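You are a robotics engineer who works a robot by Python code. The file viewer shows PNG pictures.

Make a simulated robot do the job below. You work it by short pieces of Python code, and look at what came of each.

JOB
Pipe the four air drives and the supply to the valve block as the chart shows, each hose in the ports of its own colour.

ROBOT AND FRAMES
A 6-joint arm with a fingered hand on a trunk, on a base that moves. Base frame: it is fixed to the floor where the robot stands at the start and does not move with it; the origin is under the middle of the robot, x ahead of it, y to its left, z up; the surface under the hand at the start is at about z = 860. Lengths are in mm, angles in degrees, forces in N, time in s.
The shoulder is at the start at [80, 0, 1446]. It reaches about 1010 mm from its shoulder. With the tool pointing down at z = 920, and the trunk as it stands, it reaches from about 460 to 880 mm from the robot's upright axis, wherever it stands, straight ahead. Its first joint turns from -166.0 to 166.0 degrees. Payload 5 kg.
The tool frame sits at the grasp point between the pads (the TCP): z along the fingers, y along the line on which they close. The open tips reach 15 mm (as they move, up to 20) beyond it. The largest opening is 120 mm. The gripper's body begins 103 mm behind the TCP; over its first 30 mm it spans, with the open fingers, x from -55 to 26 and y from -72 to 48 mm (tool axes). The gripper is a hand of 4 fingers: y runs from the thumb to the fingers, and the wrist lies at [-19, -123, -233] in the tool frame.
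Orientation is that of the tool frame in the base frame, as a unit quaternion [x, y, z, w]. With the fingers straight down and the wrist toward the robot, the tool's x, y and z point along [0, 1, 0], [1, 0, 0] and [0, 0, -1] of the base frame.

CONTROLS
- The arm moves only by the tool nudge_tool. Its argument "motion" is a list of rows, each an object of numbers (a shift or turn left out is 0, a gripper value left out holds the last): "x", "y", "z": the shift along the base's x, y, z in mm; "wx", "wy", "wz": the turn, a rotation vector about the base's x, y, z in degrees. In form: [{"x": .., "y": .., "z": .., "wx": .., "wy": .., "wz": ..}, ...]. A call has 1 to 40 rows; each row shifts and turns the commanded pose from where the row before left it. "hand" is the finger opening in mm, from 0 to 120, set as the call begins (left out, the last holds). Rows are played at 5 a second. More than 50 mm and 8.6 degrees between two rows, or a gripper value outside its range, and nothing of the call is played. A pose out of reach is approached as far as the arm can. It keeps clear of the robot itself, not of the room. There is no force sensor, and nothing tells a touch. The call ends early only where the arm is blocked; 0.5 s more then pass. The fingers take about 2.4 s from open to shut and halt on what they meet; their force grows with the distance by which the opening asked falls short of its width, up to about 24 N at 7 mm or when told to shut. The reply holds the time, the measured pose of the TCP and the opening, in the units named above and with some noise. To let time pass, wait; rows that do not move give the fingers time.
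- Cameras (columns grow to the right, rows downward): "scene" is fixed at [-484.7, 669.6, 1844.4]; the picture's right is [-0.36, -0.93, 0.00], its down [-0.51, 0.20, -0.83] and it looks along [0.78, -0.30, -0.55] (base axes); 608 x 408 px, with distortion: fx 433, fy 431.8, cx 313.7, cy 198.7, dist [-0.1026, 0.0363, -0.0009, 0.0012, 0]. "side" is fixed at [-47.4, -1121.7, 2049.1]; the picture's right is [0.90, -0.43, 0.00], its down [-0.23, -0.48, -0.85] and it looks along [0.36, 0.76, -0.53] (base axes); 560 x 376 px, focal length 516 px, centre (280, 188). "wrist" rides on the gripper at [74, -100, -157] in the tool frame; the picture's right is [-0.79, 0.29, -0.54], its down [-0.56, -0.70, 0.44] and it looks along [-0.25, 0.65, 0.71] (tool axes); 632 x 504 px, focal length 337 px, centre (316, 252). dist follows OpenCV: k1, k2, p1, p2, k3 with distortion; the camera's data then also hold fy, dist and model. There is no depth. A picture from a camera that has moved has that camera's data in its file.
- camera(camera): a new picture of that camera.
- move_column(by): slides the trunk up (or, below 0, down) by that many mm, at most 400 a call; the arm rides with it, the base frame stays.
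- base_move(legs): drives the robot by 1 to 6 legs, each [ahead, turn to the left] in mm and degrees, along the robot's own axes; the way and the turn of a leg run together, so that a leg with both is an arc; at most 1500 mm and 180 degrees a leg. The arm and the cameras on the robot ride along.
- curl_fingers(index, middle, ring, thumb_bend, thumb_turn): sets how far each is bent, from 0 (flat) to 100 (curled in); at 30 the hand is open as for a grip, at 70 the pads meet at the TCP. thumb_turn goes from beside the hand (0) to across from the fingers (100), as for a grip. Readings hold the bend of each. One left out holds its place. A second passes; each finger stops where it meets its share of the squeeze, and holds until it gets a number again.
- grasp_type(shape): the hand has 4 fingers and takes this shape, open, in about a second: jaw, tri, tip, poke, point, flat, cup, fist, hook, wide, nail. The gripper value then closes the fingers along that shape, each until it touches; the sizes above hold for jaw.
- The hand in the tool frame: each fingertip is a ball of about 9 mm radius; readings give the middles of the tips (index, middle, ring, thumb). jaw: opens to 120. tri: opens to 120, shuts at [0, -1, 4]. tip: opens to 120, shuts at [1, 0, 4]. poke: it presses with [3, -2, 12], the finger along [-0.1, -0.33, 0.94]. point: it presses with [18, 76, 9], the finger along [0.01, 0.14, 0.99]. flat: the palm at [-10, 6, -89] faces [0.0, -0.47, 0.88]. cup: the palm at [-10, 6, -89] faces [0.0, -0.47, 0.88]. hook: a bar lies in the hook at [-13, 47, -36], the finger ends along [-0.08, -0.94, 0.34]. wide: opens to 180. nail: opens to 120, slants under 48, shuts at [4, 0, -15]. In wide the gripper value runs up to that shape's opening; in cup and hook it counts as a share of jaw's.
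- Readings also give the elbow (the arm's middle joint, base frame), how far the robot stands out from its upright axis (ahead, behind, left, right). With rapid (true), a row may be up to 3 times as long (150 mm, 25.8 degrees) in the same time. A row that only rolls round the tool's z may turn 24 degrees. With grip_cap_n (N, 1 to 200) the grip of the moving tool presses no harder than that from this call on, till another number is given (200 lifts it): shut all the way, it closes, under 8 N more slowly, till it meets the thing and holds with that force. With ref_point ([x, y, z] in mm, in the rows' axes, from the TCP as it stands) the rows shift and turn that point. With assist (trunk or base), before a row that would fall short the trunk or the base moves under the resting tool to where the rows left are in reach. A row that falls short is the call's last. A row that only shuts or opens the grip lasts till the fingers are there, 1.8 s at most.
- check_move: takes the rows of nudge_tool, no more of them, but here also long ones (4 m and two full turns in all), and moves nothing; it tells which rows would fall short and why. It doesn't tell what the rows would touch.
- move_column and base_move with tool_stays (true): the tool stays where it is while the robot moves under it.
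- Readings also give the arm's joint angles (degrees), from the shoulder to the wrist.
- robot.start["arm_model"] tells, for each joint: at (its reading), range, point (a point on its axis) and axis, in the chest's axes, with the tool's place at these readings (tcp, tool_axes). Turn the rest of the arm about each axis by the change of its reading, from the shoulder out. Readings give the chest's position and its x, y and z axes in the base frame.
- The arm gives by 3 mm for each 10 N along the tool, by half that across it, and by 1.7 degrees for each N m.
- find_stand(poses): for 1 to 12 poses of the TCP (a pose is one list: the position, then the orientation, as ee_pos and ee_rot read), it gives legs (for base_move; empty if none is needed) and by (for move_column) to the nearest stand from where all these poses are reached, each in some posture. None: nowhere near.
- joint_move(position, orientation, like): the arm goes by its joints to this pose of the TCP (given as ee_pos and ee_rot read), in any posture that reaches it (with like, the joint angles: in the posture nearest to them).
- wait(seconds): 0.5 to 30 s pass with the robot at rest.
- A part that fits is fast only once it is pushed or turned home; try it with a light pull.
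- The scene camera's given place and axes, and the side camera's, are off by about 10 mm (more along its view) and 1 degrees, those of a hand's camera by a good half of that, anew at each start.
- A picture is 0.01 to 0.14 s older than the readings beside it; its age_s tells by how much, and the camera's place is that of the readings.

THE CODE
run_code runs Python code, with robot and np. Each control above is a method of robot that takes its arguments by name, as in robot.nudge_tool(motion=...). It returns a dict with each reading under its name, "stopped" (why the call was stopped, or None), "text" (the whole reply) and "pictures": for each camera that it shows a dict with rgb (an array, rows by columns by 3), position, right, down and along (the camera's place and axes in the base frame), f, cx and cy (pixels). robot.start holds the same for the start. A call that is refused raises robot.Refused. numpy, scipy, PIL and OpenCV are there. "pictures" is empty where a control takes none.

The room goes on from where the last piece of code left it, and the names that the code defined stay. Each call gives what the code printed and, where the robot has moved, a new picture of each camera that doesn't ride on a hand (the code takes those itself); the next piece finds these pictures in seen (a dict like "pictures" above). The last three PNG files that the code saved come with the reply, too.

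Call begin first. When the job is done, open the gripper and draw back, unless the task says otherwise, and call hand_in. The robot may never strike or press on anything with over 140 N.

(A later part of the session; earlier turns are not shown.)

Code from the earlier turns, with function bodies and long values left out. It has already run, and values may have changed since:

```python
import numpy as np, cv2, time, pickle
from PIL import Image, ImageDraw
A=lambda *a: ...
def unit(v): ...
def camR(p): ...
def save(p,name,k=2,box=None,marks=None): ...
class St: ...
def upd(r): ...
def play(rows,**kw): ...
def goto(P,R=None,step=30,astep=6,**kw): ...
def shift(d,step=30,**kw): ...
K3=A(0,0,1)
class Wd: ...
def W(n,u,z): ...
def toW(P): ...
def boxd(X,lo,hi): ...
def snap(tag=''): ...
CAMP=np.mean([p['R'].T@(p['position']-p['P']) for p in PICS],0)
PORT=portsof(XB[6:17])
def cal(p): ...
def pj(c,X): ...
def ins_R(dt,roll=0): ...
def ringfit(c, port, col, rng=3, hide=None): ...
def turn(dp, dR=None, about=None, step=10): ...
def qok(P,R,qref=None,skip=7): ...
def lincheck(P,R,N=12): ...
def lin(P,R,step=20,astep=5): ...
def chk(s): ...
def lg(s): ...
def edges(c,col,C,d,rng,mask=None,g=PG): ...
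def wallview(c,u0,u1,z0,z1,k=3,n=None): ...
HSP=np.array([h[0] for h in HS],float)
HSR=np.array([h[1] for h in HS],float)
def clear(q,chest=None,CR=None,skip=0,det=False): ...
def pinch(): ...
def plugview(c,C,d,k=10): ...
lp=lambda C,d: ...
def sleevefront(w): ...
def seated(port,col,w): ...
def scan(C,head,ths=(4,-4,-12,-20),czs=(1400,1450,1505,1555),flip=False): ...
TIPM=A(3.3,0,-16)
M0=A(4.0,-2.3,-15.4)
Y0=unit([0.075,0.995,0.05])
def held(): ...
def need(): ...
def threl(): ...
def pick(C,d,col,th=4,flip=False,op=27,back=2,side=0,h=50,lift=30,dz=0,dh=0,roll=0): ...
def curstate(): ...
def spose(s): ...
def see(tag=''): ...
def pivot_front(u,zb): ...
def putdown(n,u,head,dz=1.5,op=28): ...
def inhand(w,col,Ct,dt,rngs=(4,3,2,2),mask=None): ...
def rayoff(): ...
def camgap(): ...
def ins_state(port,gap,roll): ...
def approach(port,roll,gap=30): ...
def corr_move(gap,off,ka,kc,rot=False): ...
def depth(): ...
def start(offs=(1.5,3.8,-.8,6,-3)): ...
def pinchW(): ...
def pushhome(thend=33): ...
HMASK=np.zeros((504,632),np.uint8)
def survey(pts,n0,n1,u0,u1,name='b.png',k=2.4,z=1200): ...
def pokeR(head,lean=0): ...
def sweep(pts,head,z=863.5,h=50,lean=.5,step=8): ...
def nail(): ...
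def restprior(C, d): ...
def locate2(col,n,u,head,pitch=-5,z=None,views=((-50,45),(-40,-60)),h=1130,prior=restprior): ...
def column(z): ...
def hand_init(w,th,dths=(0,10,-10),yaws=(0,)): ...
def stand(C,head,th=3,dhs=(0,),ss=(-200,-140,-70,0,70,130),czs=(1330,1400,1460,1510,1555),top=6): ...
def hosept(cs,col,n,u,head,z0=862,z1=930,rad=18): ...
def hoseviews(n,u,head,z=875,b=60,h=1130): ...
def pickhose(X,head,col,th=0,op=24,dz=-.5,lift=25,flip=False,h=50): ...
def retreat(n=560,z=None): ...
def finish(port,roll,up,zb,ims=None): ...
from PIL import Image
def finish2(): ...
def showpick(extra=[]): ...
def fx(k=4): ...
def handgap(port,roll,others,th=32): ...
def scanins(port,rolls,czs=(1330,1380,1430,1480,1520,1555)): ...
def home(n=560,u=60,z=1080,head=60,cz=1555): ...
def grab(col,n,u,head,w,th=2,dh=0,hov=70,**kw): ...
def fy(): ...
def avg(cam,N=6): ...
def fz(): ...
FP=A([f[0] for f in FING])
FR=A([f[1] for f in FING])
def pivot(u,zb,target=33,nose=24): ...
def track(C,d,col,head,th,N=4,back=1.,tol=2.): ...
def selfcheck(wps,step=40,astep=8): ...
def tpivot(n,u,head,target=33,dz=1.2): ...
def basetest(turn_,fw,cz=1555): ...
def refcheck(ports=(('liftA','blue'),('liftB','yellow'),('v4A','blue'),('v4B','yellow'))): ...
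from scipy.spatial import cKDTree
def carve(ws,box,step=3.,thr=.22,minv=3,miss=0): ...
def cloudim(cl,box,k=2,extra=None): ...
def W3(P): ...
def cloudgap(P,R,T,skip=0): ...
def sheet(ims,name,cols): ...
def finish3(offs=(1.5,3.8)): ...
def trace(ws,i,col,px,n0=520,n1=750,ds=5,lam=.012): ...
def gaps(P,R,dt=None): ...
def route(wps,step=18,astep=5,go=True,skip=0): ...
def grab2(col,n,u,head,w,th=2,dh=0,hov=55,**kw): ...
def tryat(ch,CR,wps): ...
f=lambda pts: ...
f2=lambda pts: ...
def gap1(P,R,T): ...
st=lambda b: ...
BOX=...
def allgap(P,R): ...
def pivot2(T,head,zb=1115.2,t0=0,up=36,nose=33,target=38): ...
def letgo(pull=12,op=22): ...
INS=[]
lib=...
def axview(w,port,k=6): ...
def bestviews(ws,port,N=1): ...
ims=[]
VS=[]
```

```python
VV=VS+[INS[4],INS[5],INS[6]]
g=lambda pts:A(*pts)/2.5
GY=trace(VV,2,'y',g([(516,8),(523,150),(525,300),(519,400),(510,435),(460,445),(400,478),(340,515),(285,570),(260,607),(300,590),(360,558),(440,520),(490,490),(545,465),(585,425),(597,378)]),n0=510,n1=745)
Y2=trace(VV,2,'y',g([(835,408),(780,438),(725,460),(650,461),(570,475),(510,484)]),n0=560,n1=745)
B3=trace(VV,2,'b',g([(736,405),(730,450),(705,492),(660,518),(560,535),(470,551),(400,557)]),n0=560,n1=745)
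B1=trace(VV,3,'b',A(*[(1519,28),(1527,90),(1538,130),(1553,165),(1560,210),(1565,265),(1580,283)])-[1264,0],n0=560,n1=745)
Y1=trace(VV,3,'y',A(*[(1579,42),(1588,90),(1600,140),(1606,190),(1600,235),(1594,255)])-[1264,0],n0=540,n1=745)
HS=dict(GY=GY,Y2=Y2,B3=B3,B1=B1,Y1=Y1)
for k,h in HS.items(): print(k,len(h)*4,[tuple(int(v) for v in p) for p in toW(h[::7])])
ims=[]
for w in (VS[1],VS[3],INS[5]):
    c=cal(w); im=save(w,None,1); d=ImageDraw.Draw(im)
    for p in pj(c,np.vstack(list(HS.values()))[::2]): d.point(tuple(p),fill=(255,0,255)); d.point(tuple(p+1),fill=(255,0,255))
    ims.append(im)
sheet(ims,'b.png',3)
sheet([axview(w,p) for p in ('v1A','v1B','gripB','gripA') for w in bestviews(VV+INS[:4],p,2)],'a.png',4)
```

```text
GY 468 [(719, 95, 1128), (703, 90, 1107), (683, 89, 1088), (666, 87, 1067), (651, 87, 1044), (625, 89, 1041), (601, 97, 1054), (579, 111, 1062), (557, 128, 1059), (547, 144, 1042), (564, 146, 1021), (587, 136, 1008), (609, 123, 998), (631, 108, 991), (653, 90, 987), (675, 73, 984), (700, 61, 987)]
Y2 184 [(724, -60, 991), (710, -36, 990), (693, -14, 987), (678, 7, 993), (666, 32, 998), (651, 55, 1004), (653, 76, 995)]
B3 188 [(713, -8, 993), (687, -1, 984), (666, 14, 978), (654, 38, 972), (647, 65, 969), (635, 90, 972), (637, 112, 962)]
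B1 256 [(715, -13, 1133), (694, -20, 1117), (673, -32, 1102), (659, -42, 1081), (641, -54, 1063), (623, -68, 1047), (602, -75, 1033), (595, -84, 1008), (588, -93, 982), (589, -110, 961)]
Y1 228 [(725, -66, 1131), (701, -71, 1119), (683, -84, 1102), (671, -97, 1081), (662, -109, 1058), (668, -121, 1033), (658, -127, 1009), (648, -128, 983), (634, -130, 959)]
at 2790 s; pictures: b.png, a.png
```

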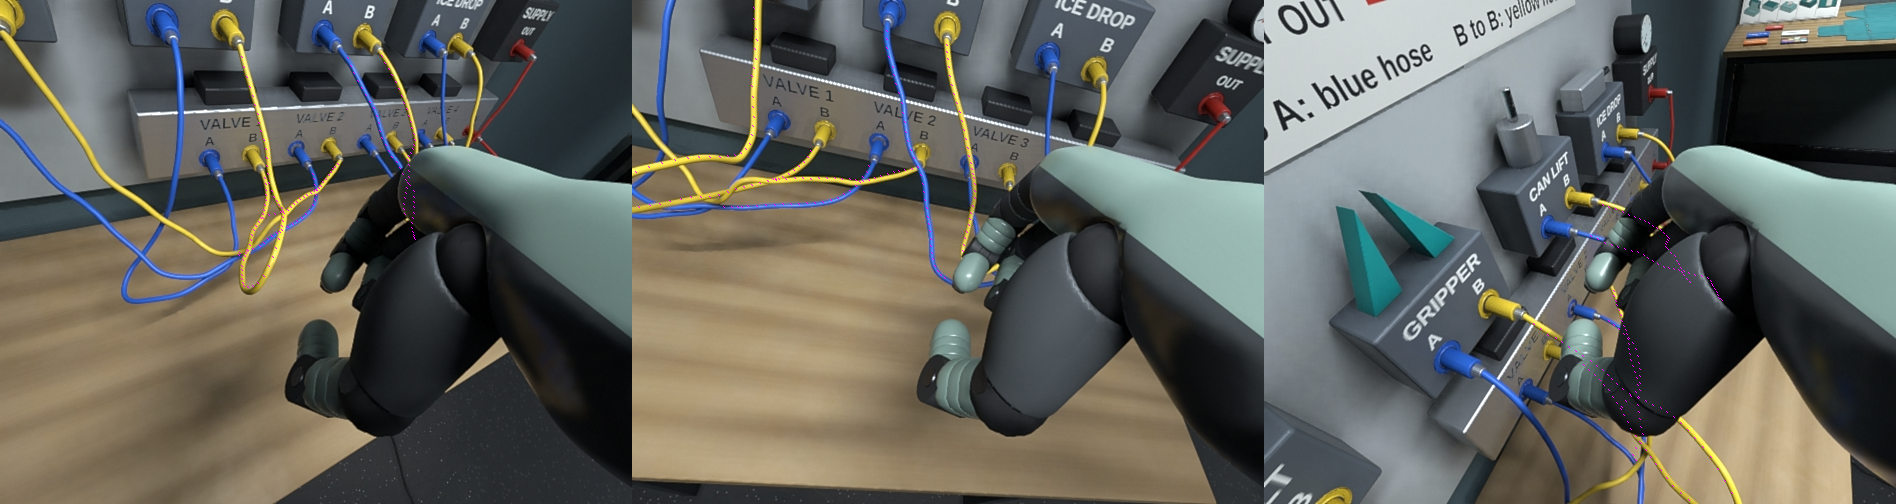

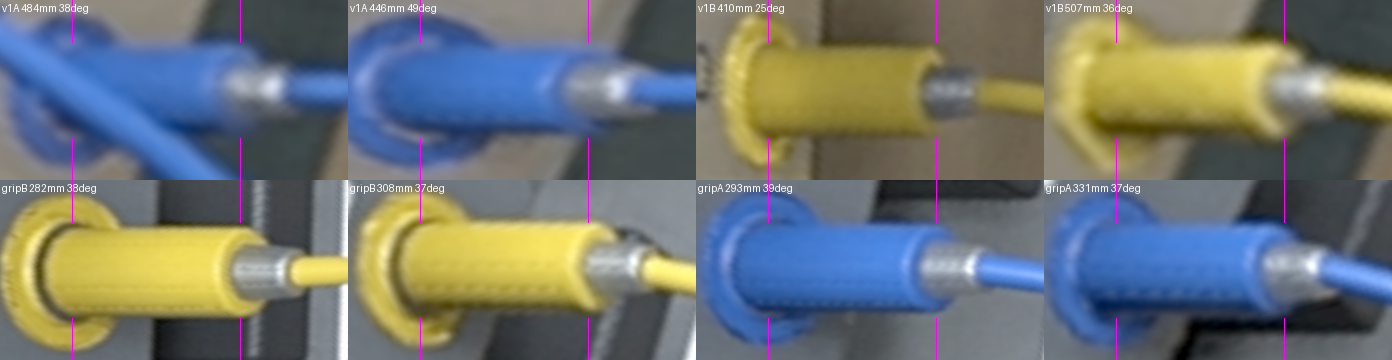

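```python
BOX+= [([765.8,68,1115],[815,176,1196]),([765.8,228,1115],[815,336,1290]),([772,-68,1050],[815,-8,1076]),([772,52,1050],[815,112,1076]),([775,85,1195],[812,160,1270]),([772,-58,1195],[812,-18,1280])]
HT={k:cKDTree(v) for k,v in HS.items()}
OX=np.vstack([FP,HSP[[3,4,5,6,8,9,10,11,12,13,14,15]]]); OR_=np.r_[FR,HSR[[3,4,5,6,8,9,10,11,12,13,14,15]]]
def seatpose(port,out,th,roll,dn=0):
    dt=A(np.cos(np.radians(th)),0,np.sin(np.radians(th))); R=ins_R(dt,roll); return PORT[port]-Wd.n*(14+out+2+dn)-R@(M0+np.cross(dt,A(0,1,0))*2),R
def gapsat(P,R,port,op=0):
    X=OX.copy(); X[:8,1]+=op*.5*np.linspace(1,.3,8); X[11:17,1]-=op*.5*np.linspace(1,.3,6); X=P+X@R.T; Xw=toW(X); o={}
    d=np.array([boxd(Xw,*b) for b in BOX])-OR_; o['box']=round(d.min())
    T=cKDTree(np.vstack([PORT[p]-Wd.n*t for p in PORT if p!=port for t in np.arange(0,30,3)])); d=T.query(X)[0]-OR_-7; o['plug']=(round(d.min()),int(d.argmin()))
    for k,T in HT.items(): d=T.query(X)[0]-OR_-3; o[k]=(round(d.min()),int(d.argmin()))
    return o
print(M0,Y0,TIPM)
for th in (33,42,52):
    for ro in (-15,-7,0,8):
        P,R=seatpose('v2A',0,th,ro); q,m=qok(P,R); print('v2A',th,ro,gapsat(P,R,'v2A'),round(m),q[3].round(),'| open',gapsat(*seatpose('v2A',6,th,ro),'v2A',10)['plug'])
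for th in (33,42):
    for ro in (15,22,30):
        P,R=seatpose('gripB',0,th,ro); q,m=qok(P,R); print('gripB',th,ro,gapsat(P,R,'gripB',10),round(m),q[3].round() if q is not None else None)
```

```text
[  4.   -2.3 -15.4] [0.08 1.   0.05] [  3.3   0.  -16. ]
v2A 33 -15 {'box': 4, 'plug': (-8, 30), 'GY': (-15, 28), 'Y2': (-7, 23), 'B3': (21, 23), 'B1': (11, 26), 'Y1': (40, 7)} 19 43.0 | open (-2, 30)
v2A 33 -7 {'box': 4, 'plug': (-19, 20), 'GY': (-11, 20), 'Y2': (-3, 23), 'B3': (21, 23), 'B1': (3, 26), 'Y1': (37, 7)} 19 50.0 | open (-15, 20)
v2A 33 0 {'box': 4, 'plug': (-14, 20), 'GY': (-3, 20), 'Y2': (-1, 8), 'B3': (21, 23), 'B1': (-4, 26), 'Y1': (36, 7)} 19 55.0 | open (-11, 20)
v2A 33 8 {'box': 4, 'plug': (-4, 3), 'GY': (19, 28), 'Y2': (-7, 8), 'B3': (21, 23), 'B1': (-9, 26), 'Y1': (29, 26)} 19 59.0 | open (-7, 3)
v2A 42 -15 {'box': 5, 'plug': (1, 14), 'GY': (-20, 28), 'Y2': (-2, 23), 'B3': (20, 26), 'B1': (12, 26), 'Y1': (41, 7)} 24 46.0 | open (1, 14)
v2A 42 -7 {'box': 5, 'plug': (1, 20), 'GY': (-13, 20), 'Y2': (0, 8), 'B3': (22, 26), 'B1': (5, 26), 'Y1': (38, 7)} 24 53.0 | open (5, 14)
v2A 42 0 {'box': 5, 'plug': (1, 3), 'GY': (-6, 20), 'Y2': (-5, 8), 'B3': (23, 26), 'B1': (-1, 26), 'Y1': (36, 7)} 24 58.0 | open (0, 3)
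v2A 42 8 {'box': 5, 'plug': (-5, 3), 'GY': (16, 20), 'Y2': (-11, 8), 'B3': (23, 24), 'B1': (-5, 26), 'Y1': (35, 7)} 24 62.0 | open (-7, 3)
v2A 52 -15 {'box': 5, 'plug': (2, 14), 'GY': (-45, 29), 'Y2': (-7, 19), 'B3': (9, 26), 'B1': (16, 26), 'Y1': (44, 7)} 21 46.0 | open (3, 14)
v2A 52 -7 {'box': 5, 'plug': (5, 14), 'GY': (-32, 29), 'Y2': (-5, 8), 'B3': (11, 26), 'B1': (11, 26), 'Y1': (40, 7)} 26 52.0 | open (5, 3)
v2A 52 0 {'box': 5, 'plug': (0, 3), 'GY': (-15, 29), 'Y2': (-10, 8), 'B3': (12, 26), 'B1': (7, 26), 'Y1': (38, 7)} 29 57.0 | open (-1, 3)
v2A 52 8 {'box': 5, 'plug': (-5, 3), 'GY': (3, 28), 'Y2': (-11, 8), 'B3': (13, 26), 'B1': (4, 26), 'Y1': (37, 7)} 29 61.0 | open (-8, 3)
gripB 33 15 {'box': 4, 'plug': (5, 13), 'GY': (9, 23), 'Y2': (115, 23), 'B3': (133, 23), 'B1': (33, 21), 'Y1': (81, 21)} 19 79.0
gripB 33 22 {'box': 4, 'plug': (10, 13), 'GY': (6, 23), 'Y2': (113, 23), 'B3': (132, 22), 'B1': (27, 21), 'Y1': (76, 21)} 19 81.0
gripB 33 30 {'box': 4, 'plug': (16, 13), 'GY': (3, 23), 'Y2': (110, 22), 'B3': (125, 22), 'B1': (21, 21), 'Y1': (72, 21)} 19 82.0
gripB 42 15 {'box': 5, 'plug': (4, 13), 'GY': (8, 23), 'Y2': (111, 23), 'B3': (129, 23), 'B1': (31, 21), 'Y1': (81, 21)} 24 82.0
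gripB 42 22 {'box': 5, 'plug': (9, 13), 'GY': (5, 23), 'Y2': (108, 22), 'B3': (125, 22), 'B1': (26, 21), 'Y1': (77, 21)} 24 84.0
gripB 42 30 {'box': 5, 'plug': (15, 13), 'GY': (3, 23), 'Y2': (101, 22), 'B3': (119, 22), 'B1': (21, 21), 'Y1': (74, 21)} 24 86.0
at 2790 s; pictures: none, as the robot has not moved
```

```python
ALLH=cKDTree(np.vstack(list(HS.values()))); TPv=cKDTree(np.vstack([PORT[p]-Wd.n*t for p in PORT if p!='v2A' for t in np.arange(0,38,3)]))
OX2=OX.copy(); OX2[:8,1]+=5*np.linspace(1,.3,8); OX2[11:17,1]-=5*np.linspace(1,.3,6); OR2=OR_.copy(); OR2[20]=12
def sc(s):
    P,R=spose(A(*s)); X=P+OX2@R.T
    return min((ALLH.query(X)[0]-OR2-3).min(),(TPv.query(X)[0]-OR2-7).min()-4)
P,R=seatpose('v2A',6,45,-3); G=toW(P+R@TIPM); print(G)
for n in (560,600,630,660,690,715,735):
    o=[]
    for u in range(-20,50,5):
        for z in range(1010 if n>700 else 1020,1075 if n>700 else 1130,8):
            for ro in (-10,-3,5,14): o.append((round(sc((n,u,z,0,45,ro))),u,z,ro))
    o.sort(key=lambda x:-x[0]); print(n,o[:3],'| low',[x for x in o if x[2]<1012+(745-n)*.45][:3])
```

```text
[742.84 -13.56 992.24]
560 [(91, -20, 1124, -10), (90, -15, 1124, -3), (89, -20, 1124, -3)] | low [(68, -15, 1092, -10), (68, -10, 1092, -10), (67, -10, 1092, -3)]
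600 [(68, 35, 1124, 14), (68, 40, 1124, 14), (66, 5, 1124, -10)] | low [(40, 15, 1076, 14), (39, 0, 1076, -10), (38, 5, 1076, -3)]
630 [(52, 45, 1124, 5), (50, 40, 1124, -3), (50, 45, 1124, -3)] | low [(21, 30, 1060, 14), (20, 20, 1060, 5), (20, 25, 1060, 14)]
660 [(33, 45, 1124, 5), (31, 40, 1124, -3), (31, 45, 1124, -3)] | low [(7, 20, 1020, 14), (6, 25, 1028, 14), (6, 25, 1036, 14)]
690 [(12, 45, 1124, 5), (10, 40, 1124, -3), (9, 35, 1124, -10)] | low [(0, -15, 1028, 14), (0, 15, 1020, 5), (-1, 20, 1020, 14)]
715 [(-2, -15, 1074, -10), (-2, -5, 1042, 5), (-2, 0, 1050, 14)] | low [(-3, 5, 1010, 14), (-4, -5, 1010, 5), (-4, 0, 1010, 14)]
735 [(1, 25, 1026, 14), (0, 25, 1018, 14), (0, 25, 1034, 14)] | low [(-4, 5, 1010, 14), (-5, 20, 1010, 14), (-6, 10, 1010, 5)]
at 2790 s; pictures: none, as the robot has not moved
```

```python
play([{}],hand=24,grip_cap_n=200)
WIN=[(560,5,1100,0,45,0),(630,20,1062,0,45,5),(665,18,1034,0,45,5),(700,6,1022,0,45,3),(730,-11,1013,0,45,-3)]
route([(500,-40,1120,30,30,0),WIN[0]],step=22,astep=7); print(route(WIN[1:],go=False,skip=7)); route(WIN[1:],step=11); w=snap()
c=cal(w); print(toW(ringfit(c,'v2A','b')-PORT['v2A']))
sheet([save(w,None,1.4),axview(w,'v2A',8)],'a.png',2)
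```

```text
(np.float64(35.5), array([ 574.,    8., 1094.,    0.,   45.,    1.]), array([-25.,   2.,   0., 109., -46., -80., 115.]))
[-0.57 -0.82  0.26]
at 2798 s; pictures: scene, side, a.png
```

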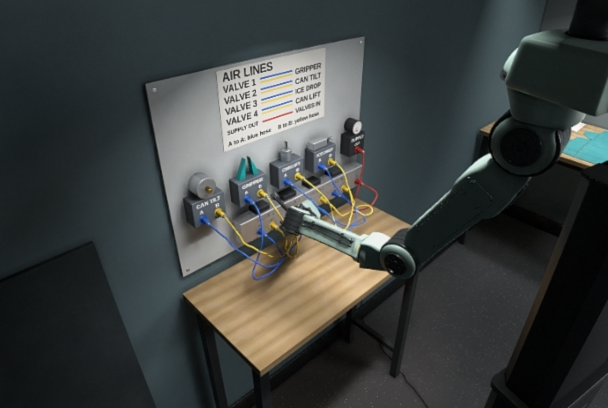

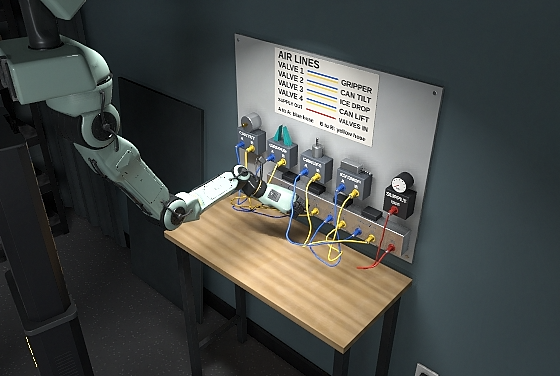

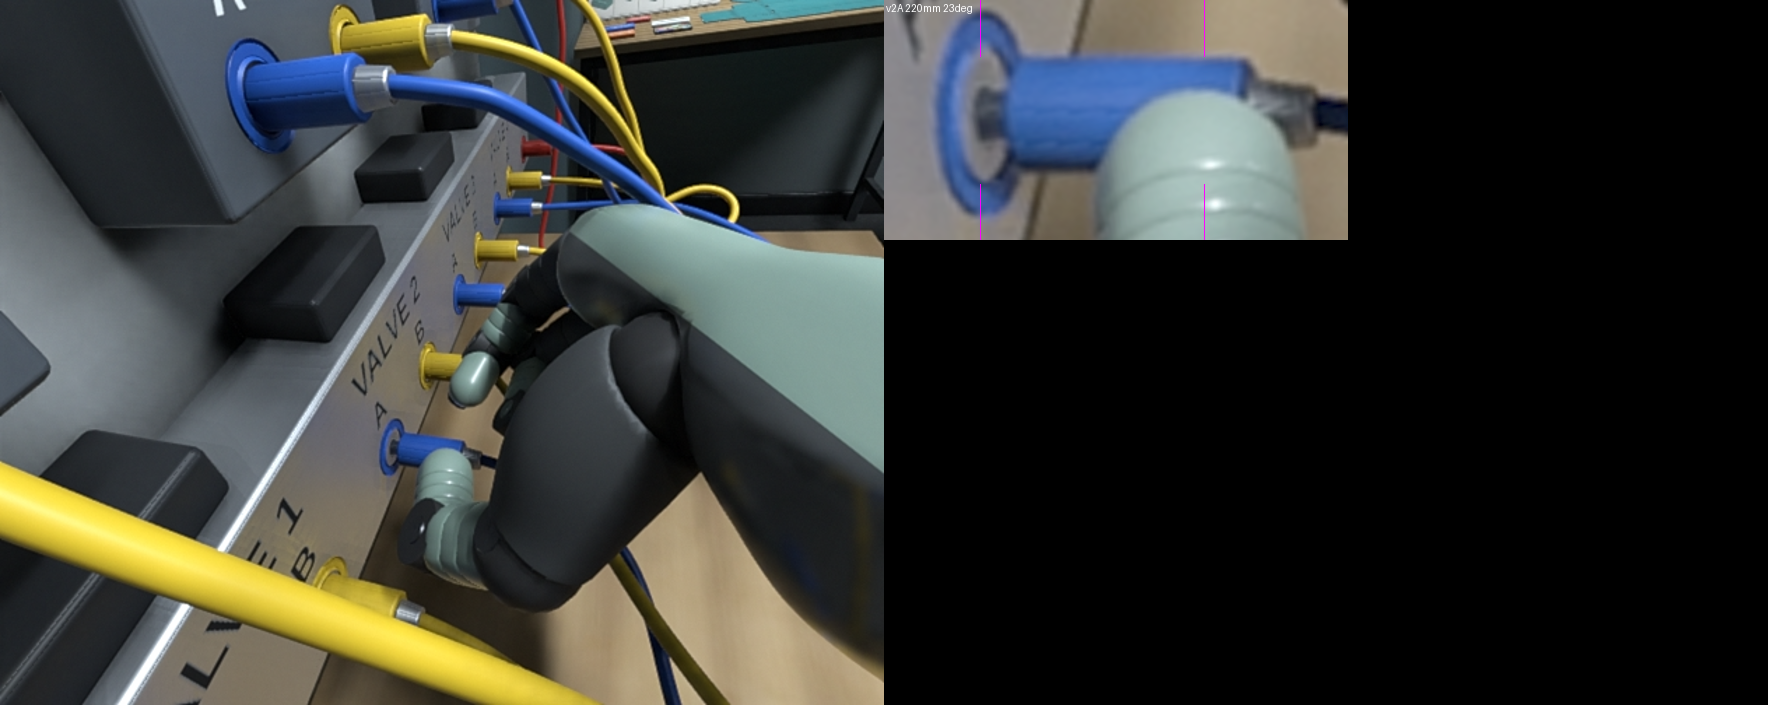

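```python
P,R=seatpose('v2A',6,48,-2,dn=1); print(gapsat(P,R,'v2A',10),toW(P+R@CAMP))
goto(P+K3*10-Wd.n*2,R,step=6,astep=3); goto(P,R,step=4); upd(robot.wait(seconds=.5)); print(toW(St.P-P)); w0=snap()
play([{}],hand=0,grip_cap_n=6); upd(robot.wait(seconds=.8)); need(); play([{}],hand=0,grip_cap_n=200); upd(robot.wait(seconds=.6)); w1=snap()
ws=[w0,w1]
for k in range(3):
    turn(Wd.n*4); ws.append(snap()); print(toW(St.P+St.R@M0-PORT['v2A']))
sheet([axview(w,'v2A',6) for w in ws]+[save(ws[-1],None,.55)],'a.png',3)
```

```text
{'box': 12, 'plug': (1, 3), 'GY': (-10, 28), 'Y2': (-3, 8), 'B3': (18, 26), 'B1': (3, 26), 'Y1': (34, 7)} [ 684.32   91.73 1135.71]
[0.2  0.83 1.5 ]
[-23.11   1.01   3.77]
[-22.47  -0.24   3.86]
[-18.93  -0.35   3.16]
at 2809 s; pictures: scene, side, a.png
```

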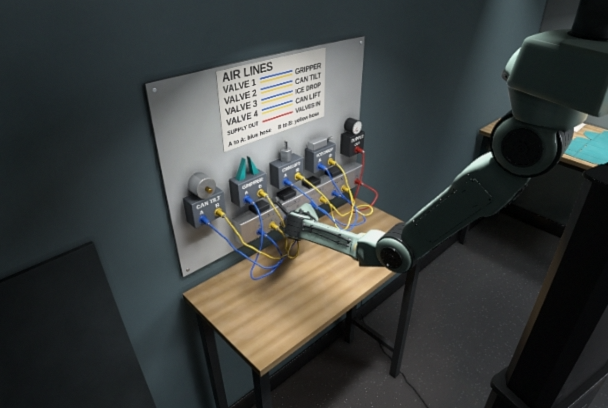

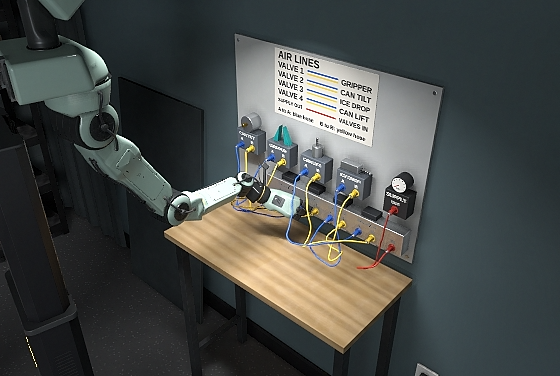

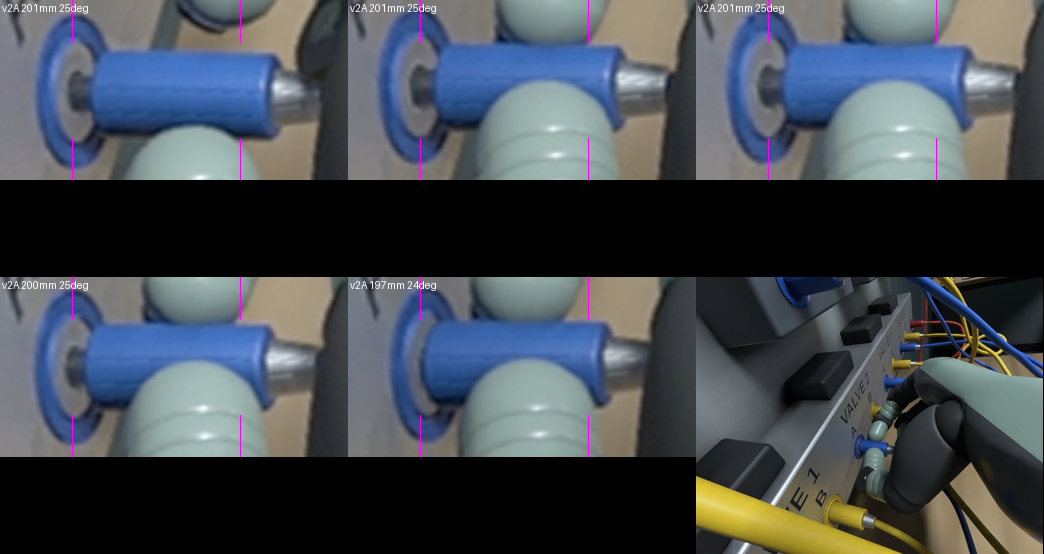

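```python
ws=[]
for k in range(3):
    turn(Wd.n*2.7); ws.append(snap()); p=toW(St.P+St.R@M0-PORT['v2A']); print(p); need()
    if p[0]>-12.5: break
sheet([axview(w,'v2A',6) for w in ws],'a.png',3)
```

```text
[-18.41  -0.37   3.05]
[-15.44  -0.33   2.96]
[-15.29  -0.02   3.77]
at 2811 s; pictures: scene, side, a.png
```

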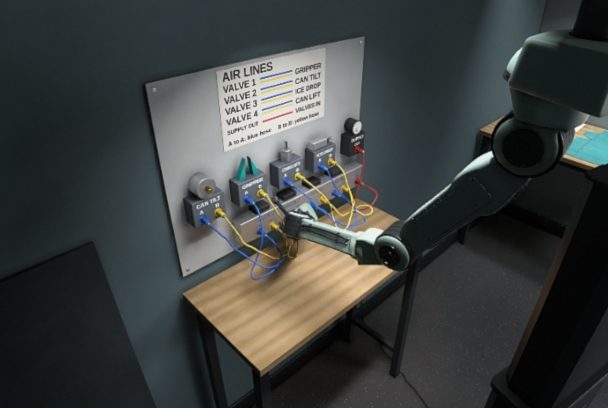

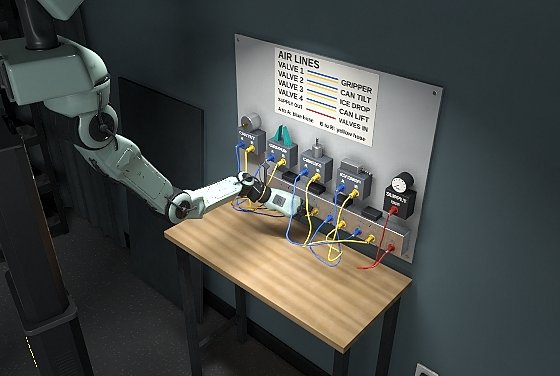

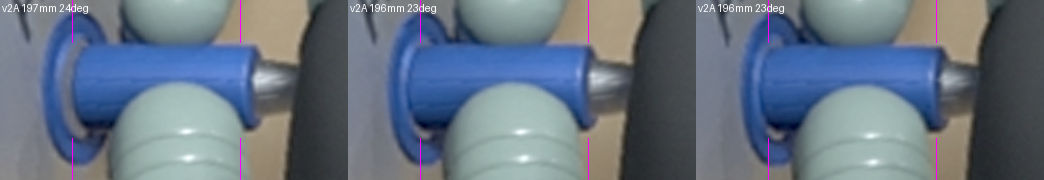

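```python
ws=[]
def pp(tag): ws.append(snap()); print(tag,toW(St.P+St.R@M0-PORT['v2A']))
turn(Wd.n*3); pp('push')
turn(-Wd.n*13,step=6); pp('eased'); turn(-Wd.n*4); pp('pull')
turn(Wd.n*5); play([{}],hand=23); upd(robot.wait(seconds=.8)); pp('open')
shift(W(-4,0,12),step=6); shift(W(-10,0,10),step=8); pp('up')
sheet([axview(w,'v2A',6) for w in ws],'a.png',5)
```

```text
push [-12.     0.52   2.67]
eased [-13.57   0.42   2.77]
pull [-14.75  -0.05   4.47]
open [-16.5    0.08   5.3 ]
up [-26.26   0.51  24.67]
at 2820 s; pictures: scene, side, a.png
```

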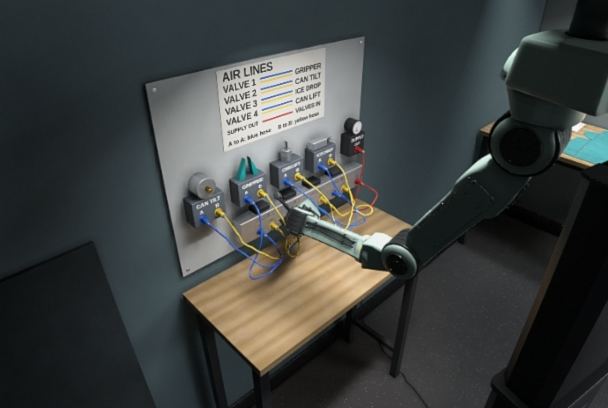

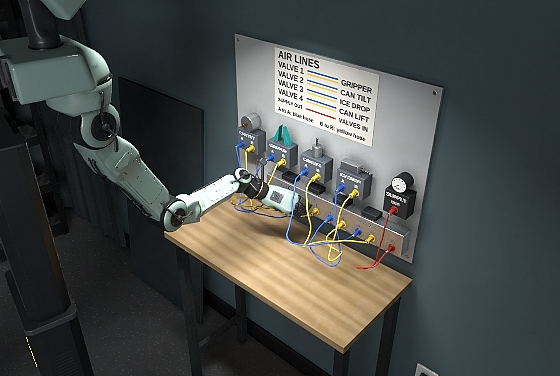

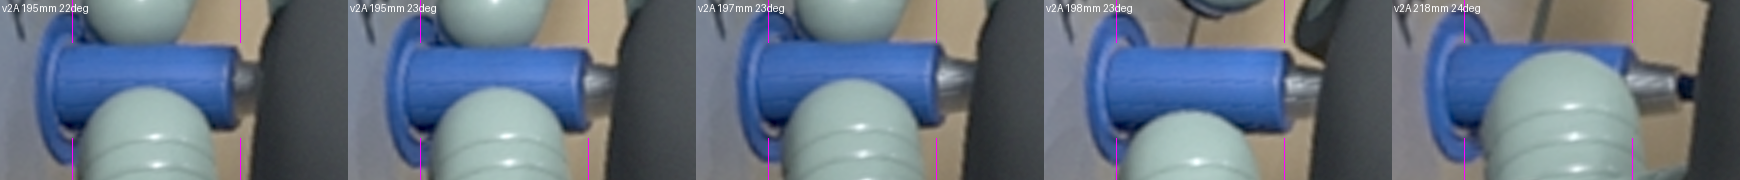

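```python
CK=[snap()]
route([WIN[3],WIN[2]],step=11); CK.append(snap()); route([WIN[1],WIN[0]],step=14); CK.append(snap()); a=fx(3)
route([(580,20,1190,0,42,10)],step=20)
P,R=seatpose('gripB',1,38,22); up=-(R@A(0,0,1)); Gs=toW(P+R@TIPM); print(Gs)
for o in ((-110,70),(-60,55),(-25,35),(-5,15),(0,0)):
    Pq=P+Wd.n*o[0]+unit(up-Wd.n*(up@Wd.n))*o[1]; print(o,gapsat(Pq,R,'gripB',10),round(qok(Pq,R)[1]))
sheet([save(CK[0],None,1)]+a,'a.png',3)
```

```text
[ 747.84   91.69 1136.29]
(-110, 70) {'box': 116, 'plug': (105, 2), 'GY': (101, 0), 'Y2': (163, 23), 'B3': (195, 23), 'B1': (91, 2), 'Y1': (120, 4)} 12
(-60, 55) {'box': 67, 'plug': (64, 3), 'GY': (60, 0), 'Y2': (143, 23), 'B3': (174, 23), 'B1': (56, 4), 'Y1': (92, 4)} 17
(-25, 35) {'box': 32, 'plug': (34, 4), 'GY': (33, 23), 'Y2': (130, 23), 'B3': (154, 23), 'B1': (34, 4), 'Y1': (80, 4)} 23
(-5, 15) {'box': 12, 'plug': (23, 4), 'GY': (13, 23), 'Y2': (120, 23), 'B3': (139, 23), 'B1': (29, 21), 'Y1': (76, 21)} 27
(0, 0) {'box': 6, 'plug': (9, 13), 'GY': (5, 23), 'Y2': (111, 23), 'B3': (128, 22), 'B1': (26, 21), 'Y1': (77, 21)} 23
at 2828 s; pictures: scene, side, a.png
```

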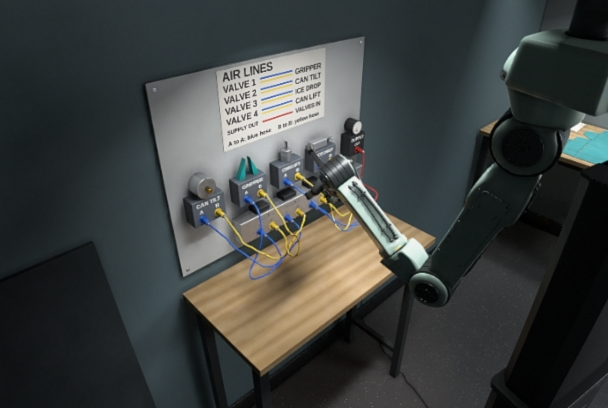

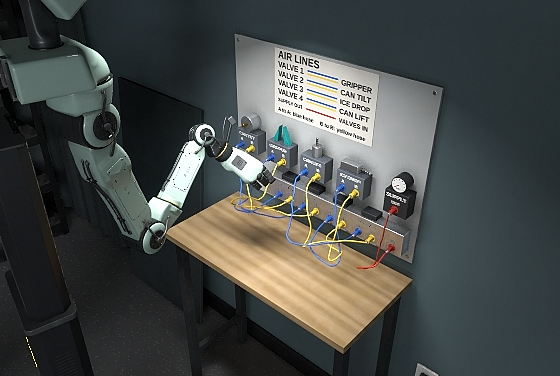

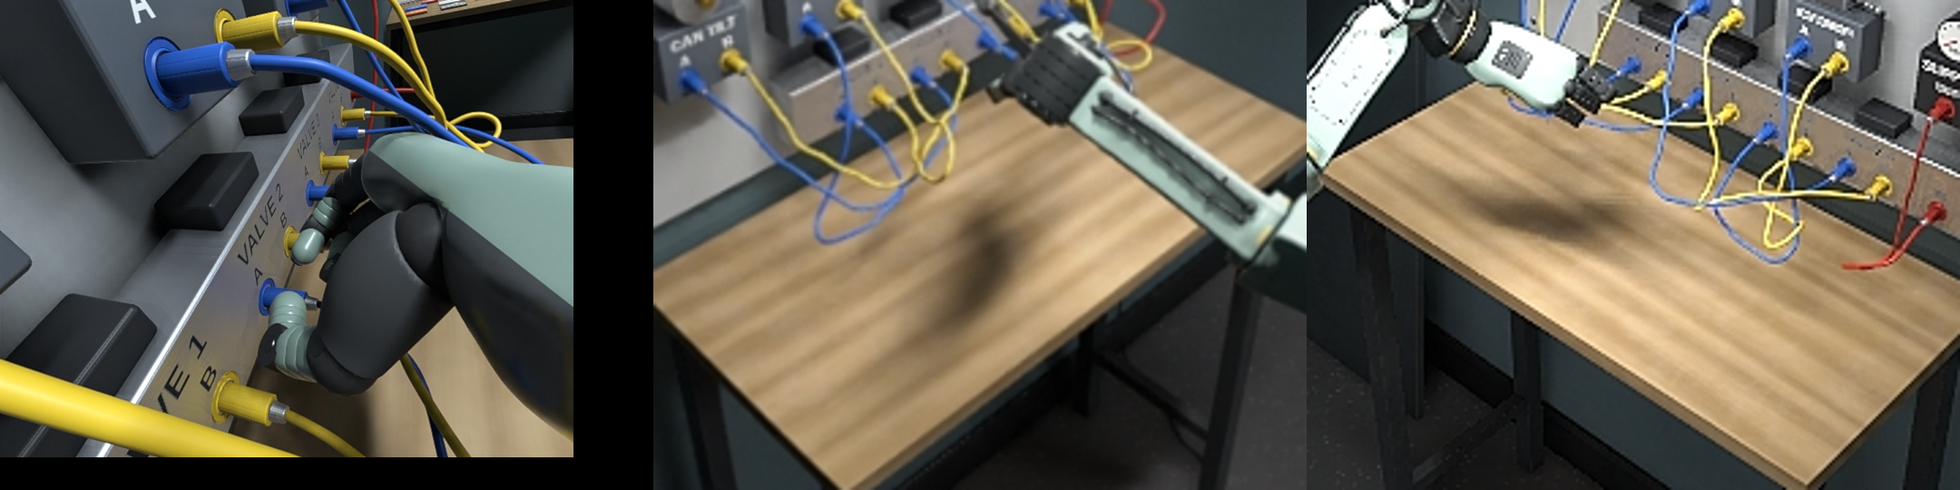

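```python
def reseat(port,out,th,roll,pushes=(4,4,3,3)):
    P,R=seatpose(port,out,th,roll,dn=1); up=-(R@A(0,0,1)); up=unit(up-Wd.n*(up@Wd.n)); play([{}],hand=24,grip_cap_n=200)
    lin(P-Wd.n*100+up*70,R,step=20); lin(P-Wd.n*30+up*38,R,step=15); lin(P-Wd.n*5+up*16,R,step=10); ws=[snap()]
    goto(P-up*1,R,step=5); upd(robot.wait(seconds=.5)); print(toW(St.P-P))
    play([{}],hand=0,grip_cap_n=6); upd(robot.wait(seconds=.8)); need(); play([{}],hand=0,grip_cap_n=200); upd(robot.wait(seconds=.6)); ws.append(snap())
    tot=0
    for s in pushes:
        turn(Wd.n*s); tot+=s; ws.append(snap()); p=toW(St.P+St.R@M0-PORT[port]); print(p); need()
        if p[0]>-12.5: break
    reseat.up=up; reseat.tot=tot; return ws
ws=reseat('gripB',1,38,22)
sheet([axview(w,'gripB',6) for w in ws],'a.png',3)
```

```text
[-1.06  1.61  0.28]
[-18.6   -0.37   1.19]
[-15.02   0.04   2.16]
[-14.49  -0.1    2.37]
[-13.41  -0.86   1.37]
at 2843 s; pictures: scene, side, a.png
```

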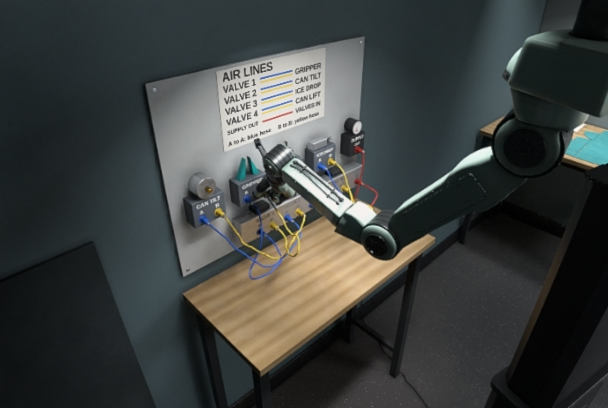

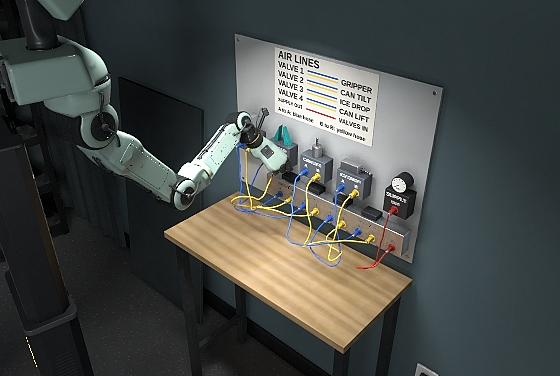

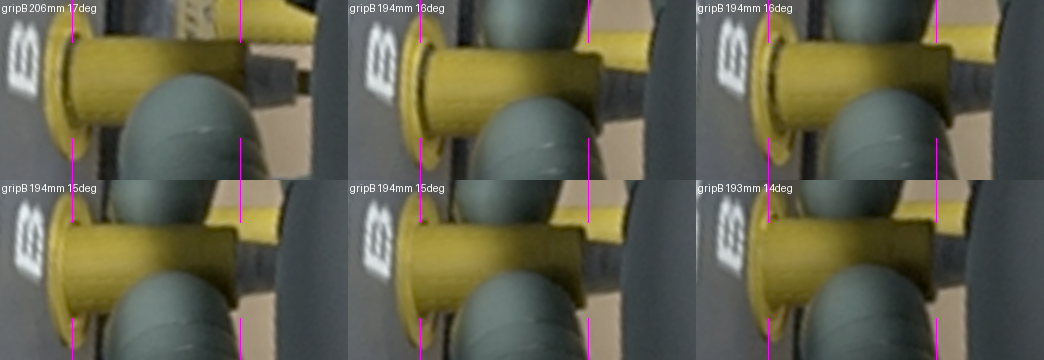

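```python
ws=[]
turn(-Wd.n*7,step=6); ws.append(snap()); turn(-Wd.n*4); ws.append(snap()); turn(Wd.n*6); play([{}],hand=23); upd(robot.wait(seconds=.8)); ws.append(snap())
up=reseat.up; shift(up*18-Wd.n*8,step=9); shift(up*16-Wd.n*26,step=15); ws.append(snap()); shift(up*25-Wd.n*35,step=20); ws.append(snap())
sheet([axview(w,'gripB',6) for w in ws],'a.png',5); print(curstate())
```

```text
[ 686.8    71.6  1191.14    1.47   35.94   22.47]
at 2852 s; pictures: scene, side, a.png
```

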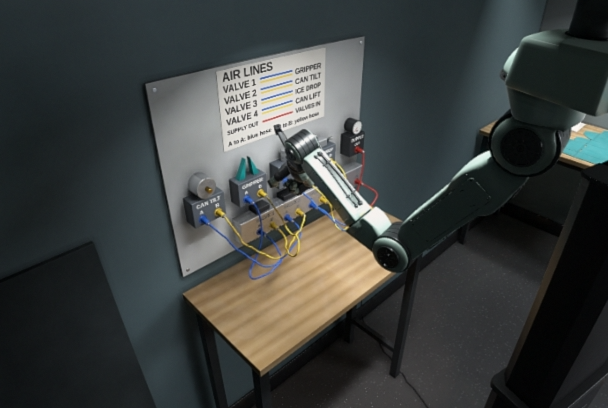

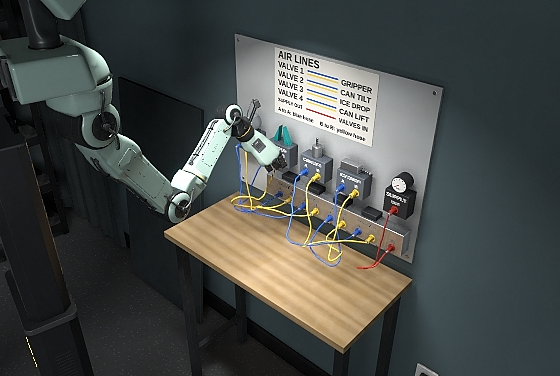

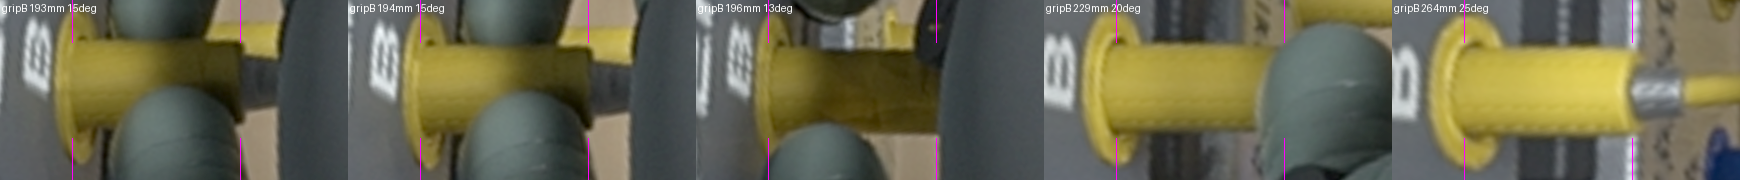

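```python
def snapavg(N=3):
    ws=[snap() for _ in range(N)]; w=dict(ws[-1]); w['rgb']=np.mean([x['rgb'] for x in ws],0).astype(np.uint8)
    for k in ('_col','_cf','_g'): w.pop(k,None)
    return w
FIN=[]
for wp in [(690,150,1195,0,38,12),(680,230,1195,5,42,8),(675,300,1200,8,46,5),(690,150,1195,0,38,12),(695,80,1192,0,34,15),(695,10,1192,0,32,15),(695,-60,1192,0,32,15),(695,-130,1192,0,30,15),(695,-200,1192,0,30,15),(695,-270,1192,0,30,15),(695,-340,1192,0,30,15),(690,-410,1192,0,30,15)]:
    t=route([wp],go=False)
    if t[0]<3: print('skip',wp,t[0]); continue
    try: route([wp],step=25,astep=7); upd(robot.wait(seconds=.5)); FIN.append(snapavg())
    except Exception as e: print(wp,str(e)[:150])
ims=[]
for p in PORT:
    b=bestviews(FIN,p,2); ims+= [axview(x,p,5) for x in b]+[Image.new('RGB',(290,150))]*(2-len(b))
sheet(ims,'a.png',6)
```

```text
at 2892 s; pictures: scene, side, a.png
```

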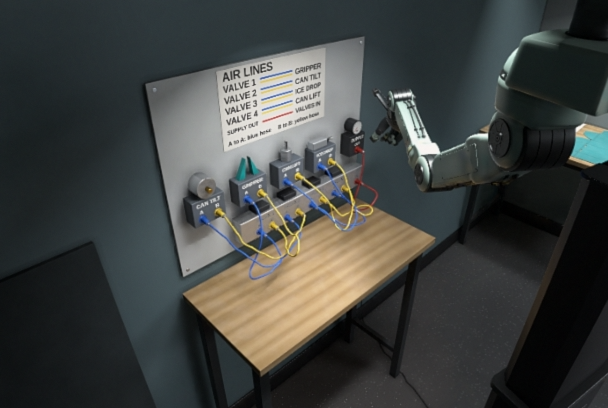

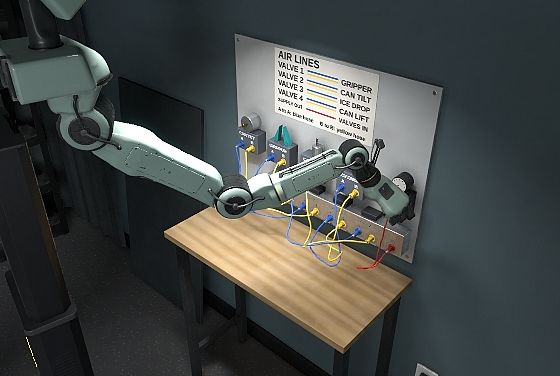

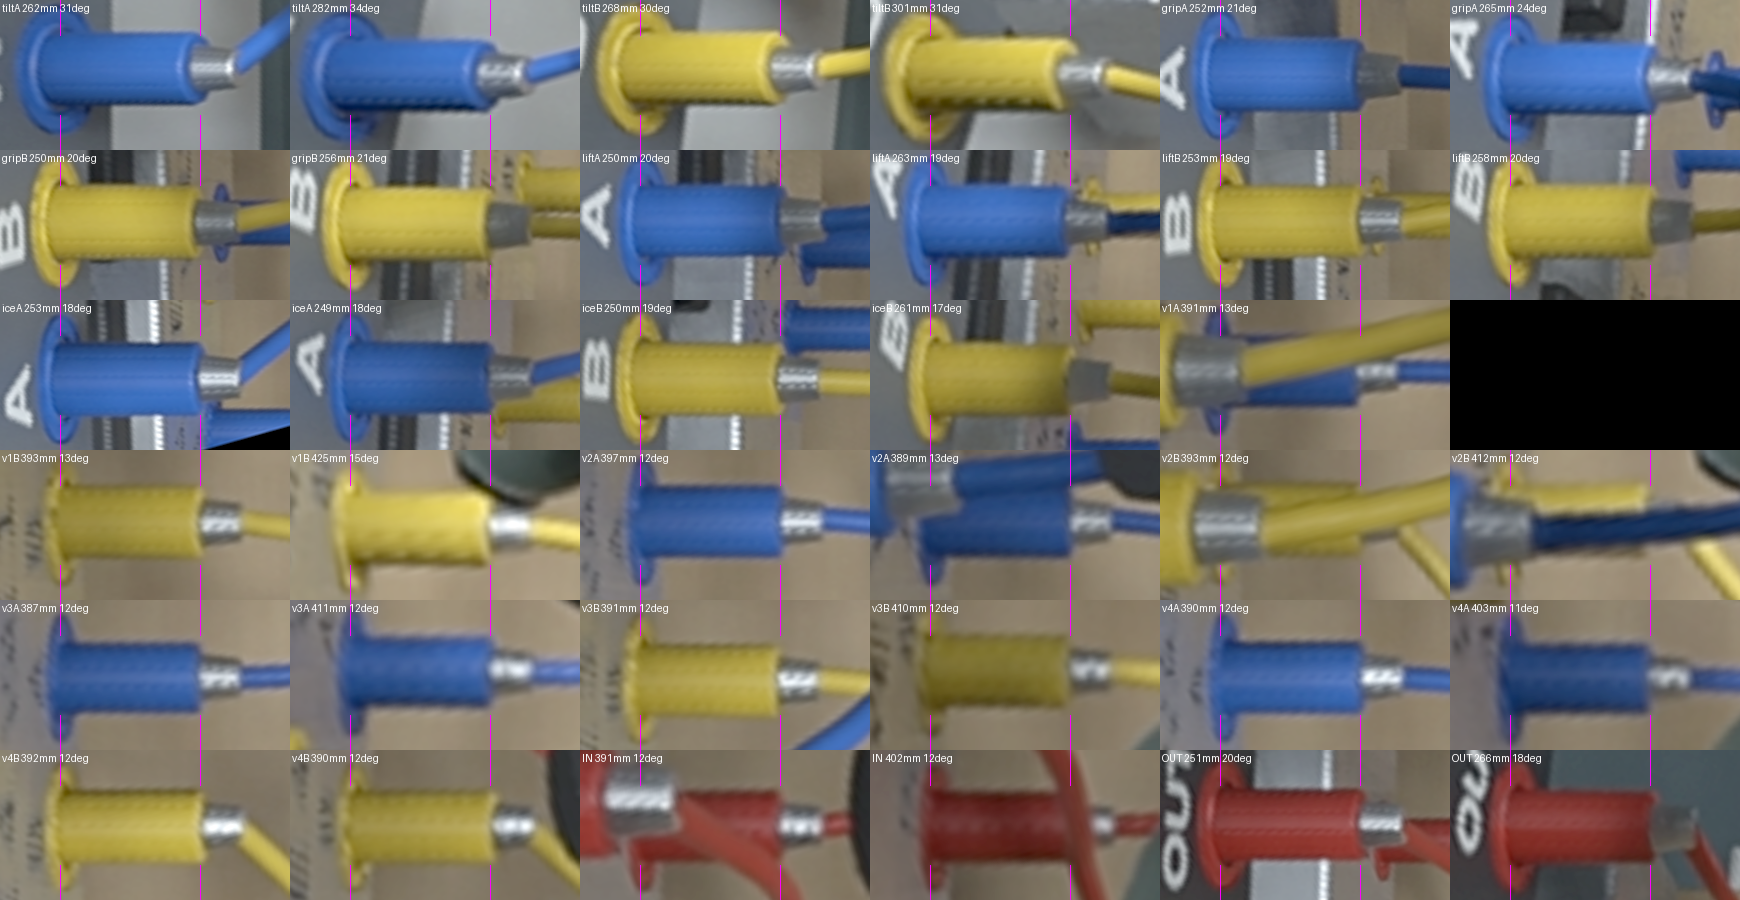

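```python
route([(600,-380,1220,15,40,5),(480,-330,1200,55,30,0)],step=25,astep=7); OV=[snapavg()]
for wp in [(450,-200,1170,70,25,0),(450,-40,1180,65,22,0),(450,120,1180,60,22,0)]:
    try: route([wp],step=25,astep=7); upd(robot.wait(seconds=.5)); OV.append(snapavg())
    except Exception as e: print(wp,str(e)[:120])
sheet([save(w,None,1.5) for w in OV],'a.png',2)
sc_=avg('scene'); sd_=avg('side')
sheet([save(sc_,None,4,(170,35,400,290)),save(sd_,None,4,(215,35,445,290))],'b.png',2)
```

```text
at 2908 s; pictures: scene, side, a.png, b.png
```

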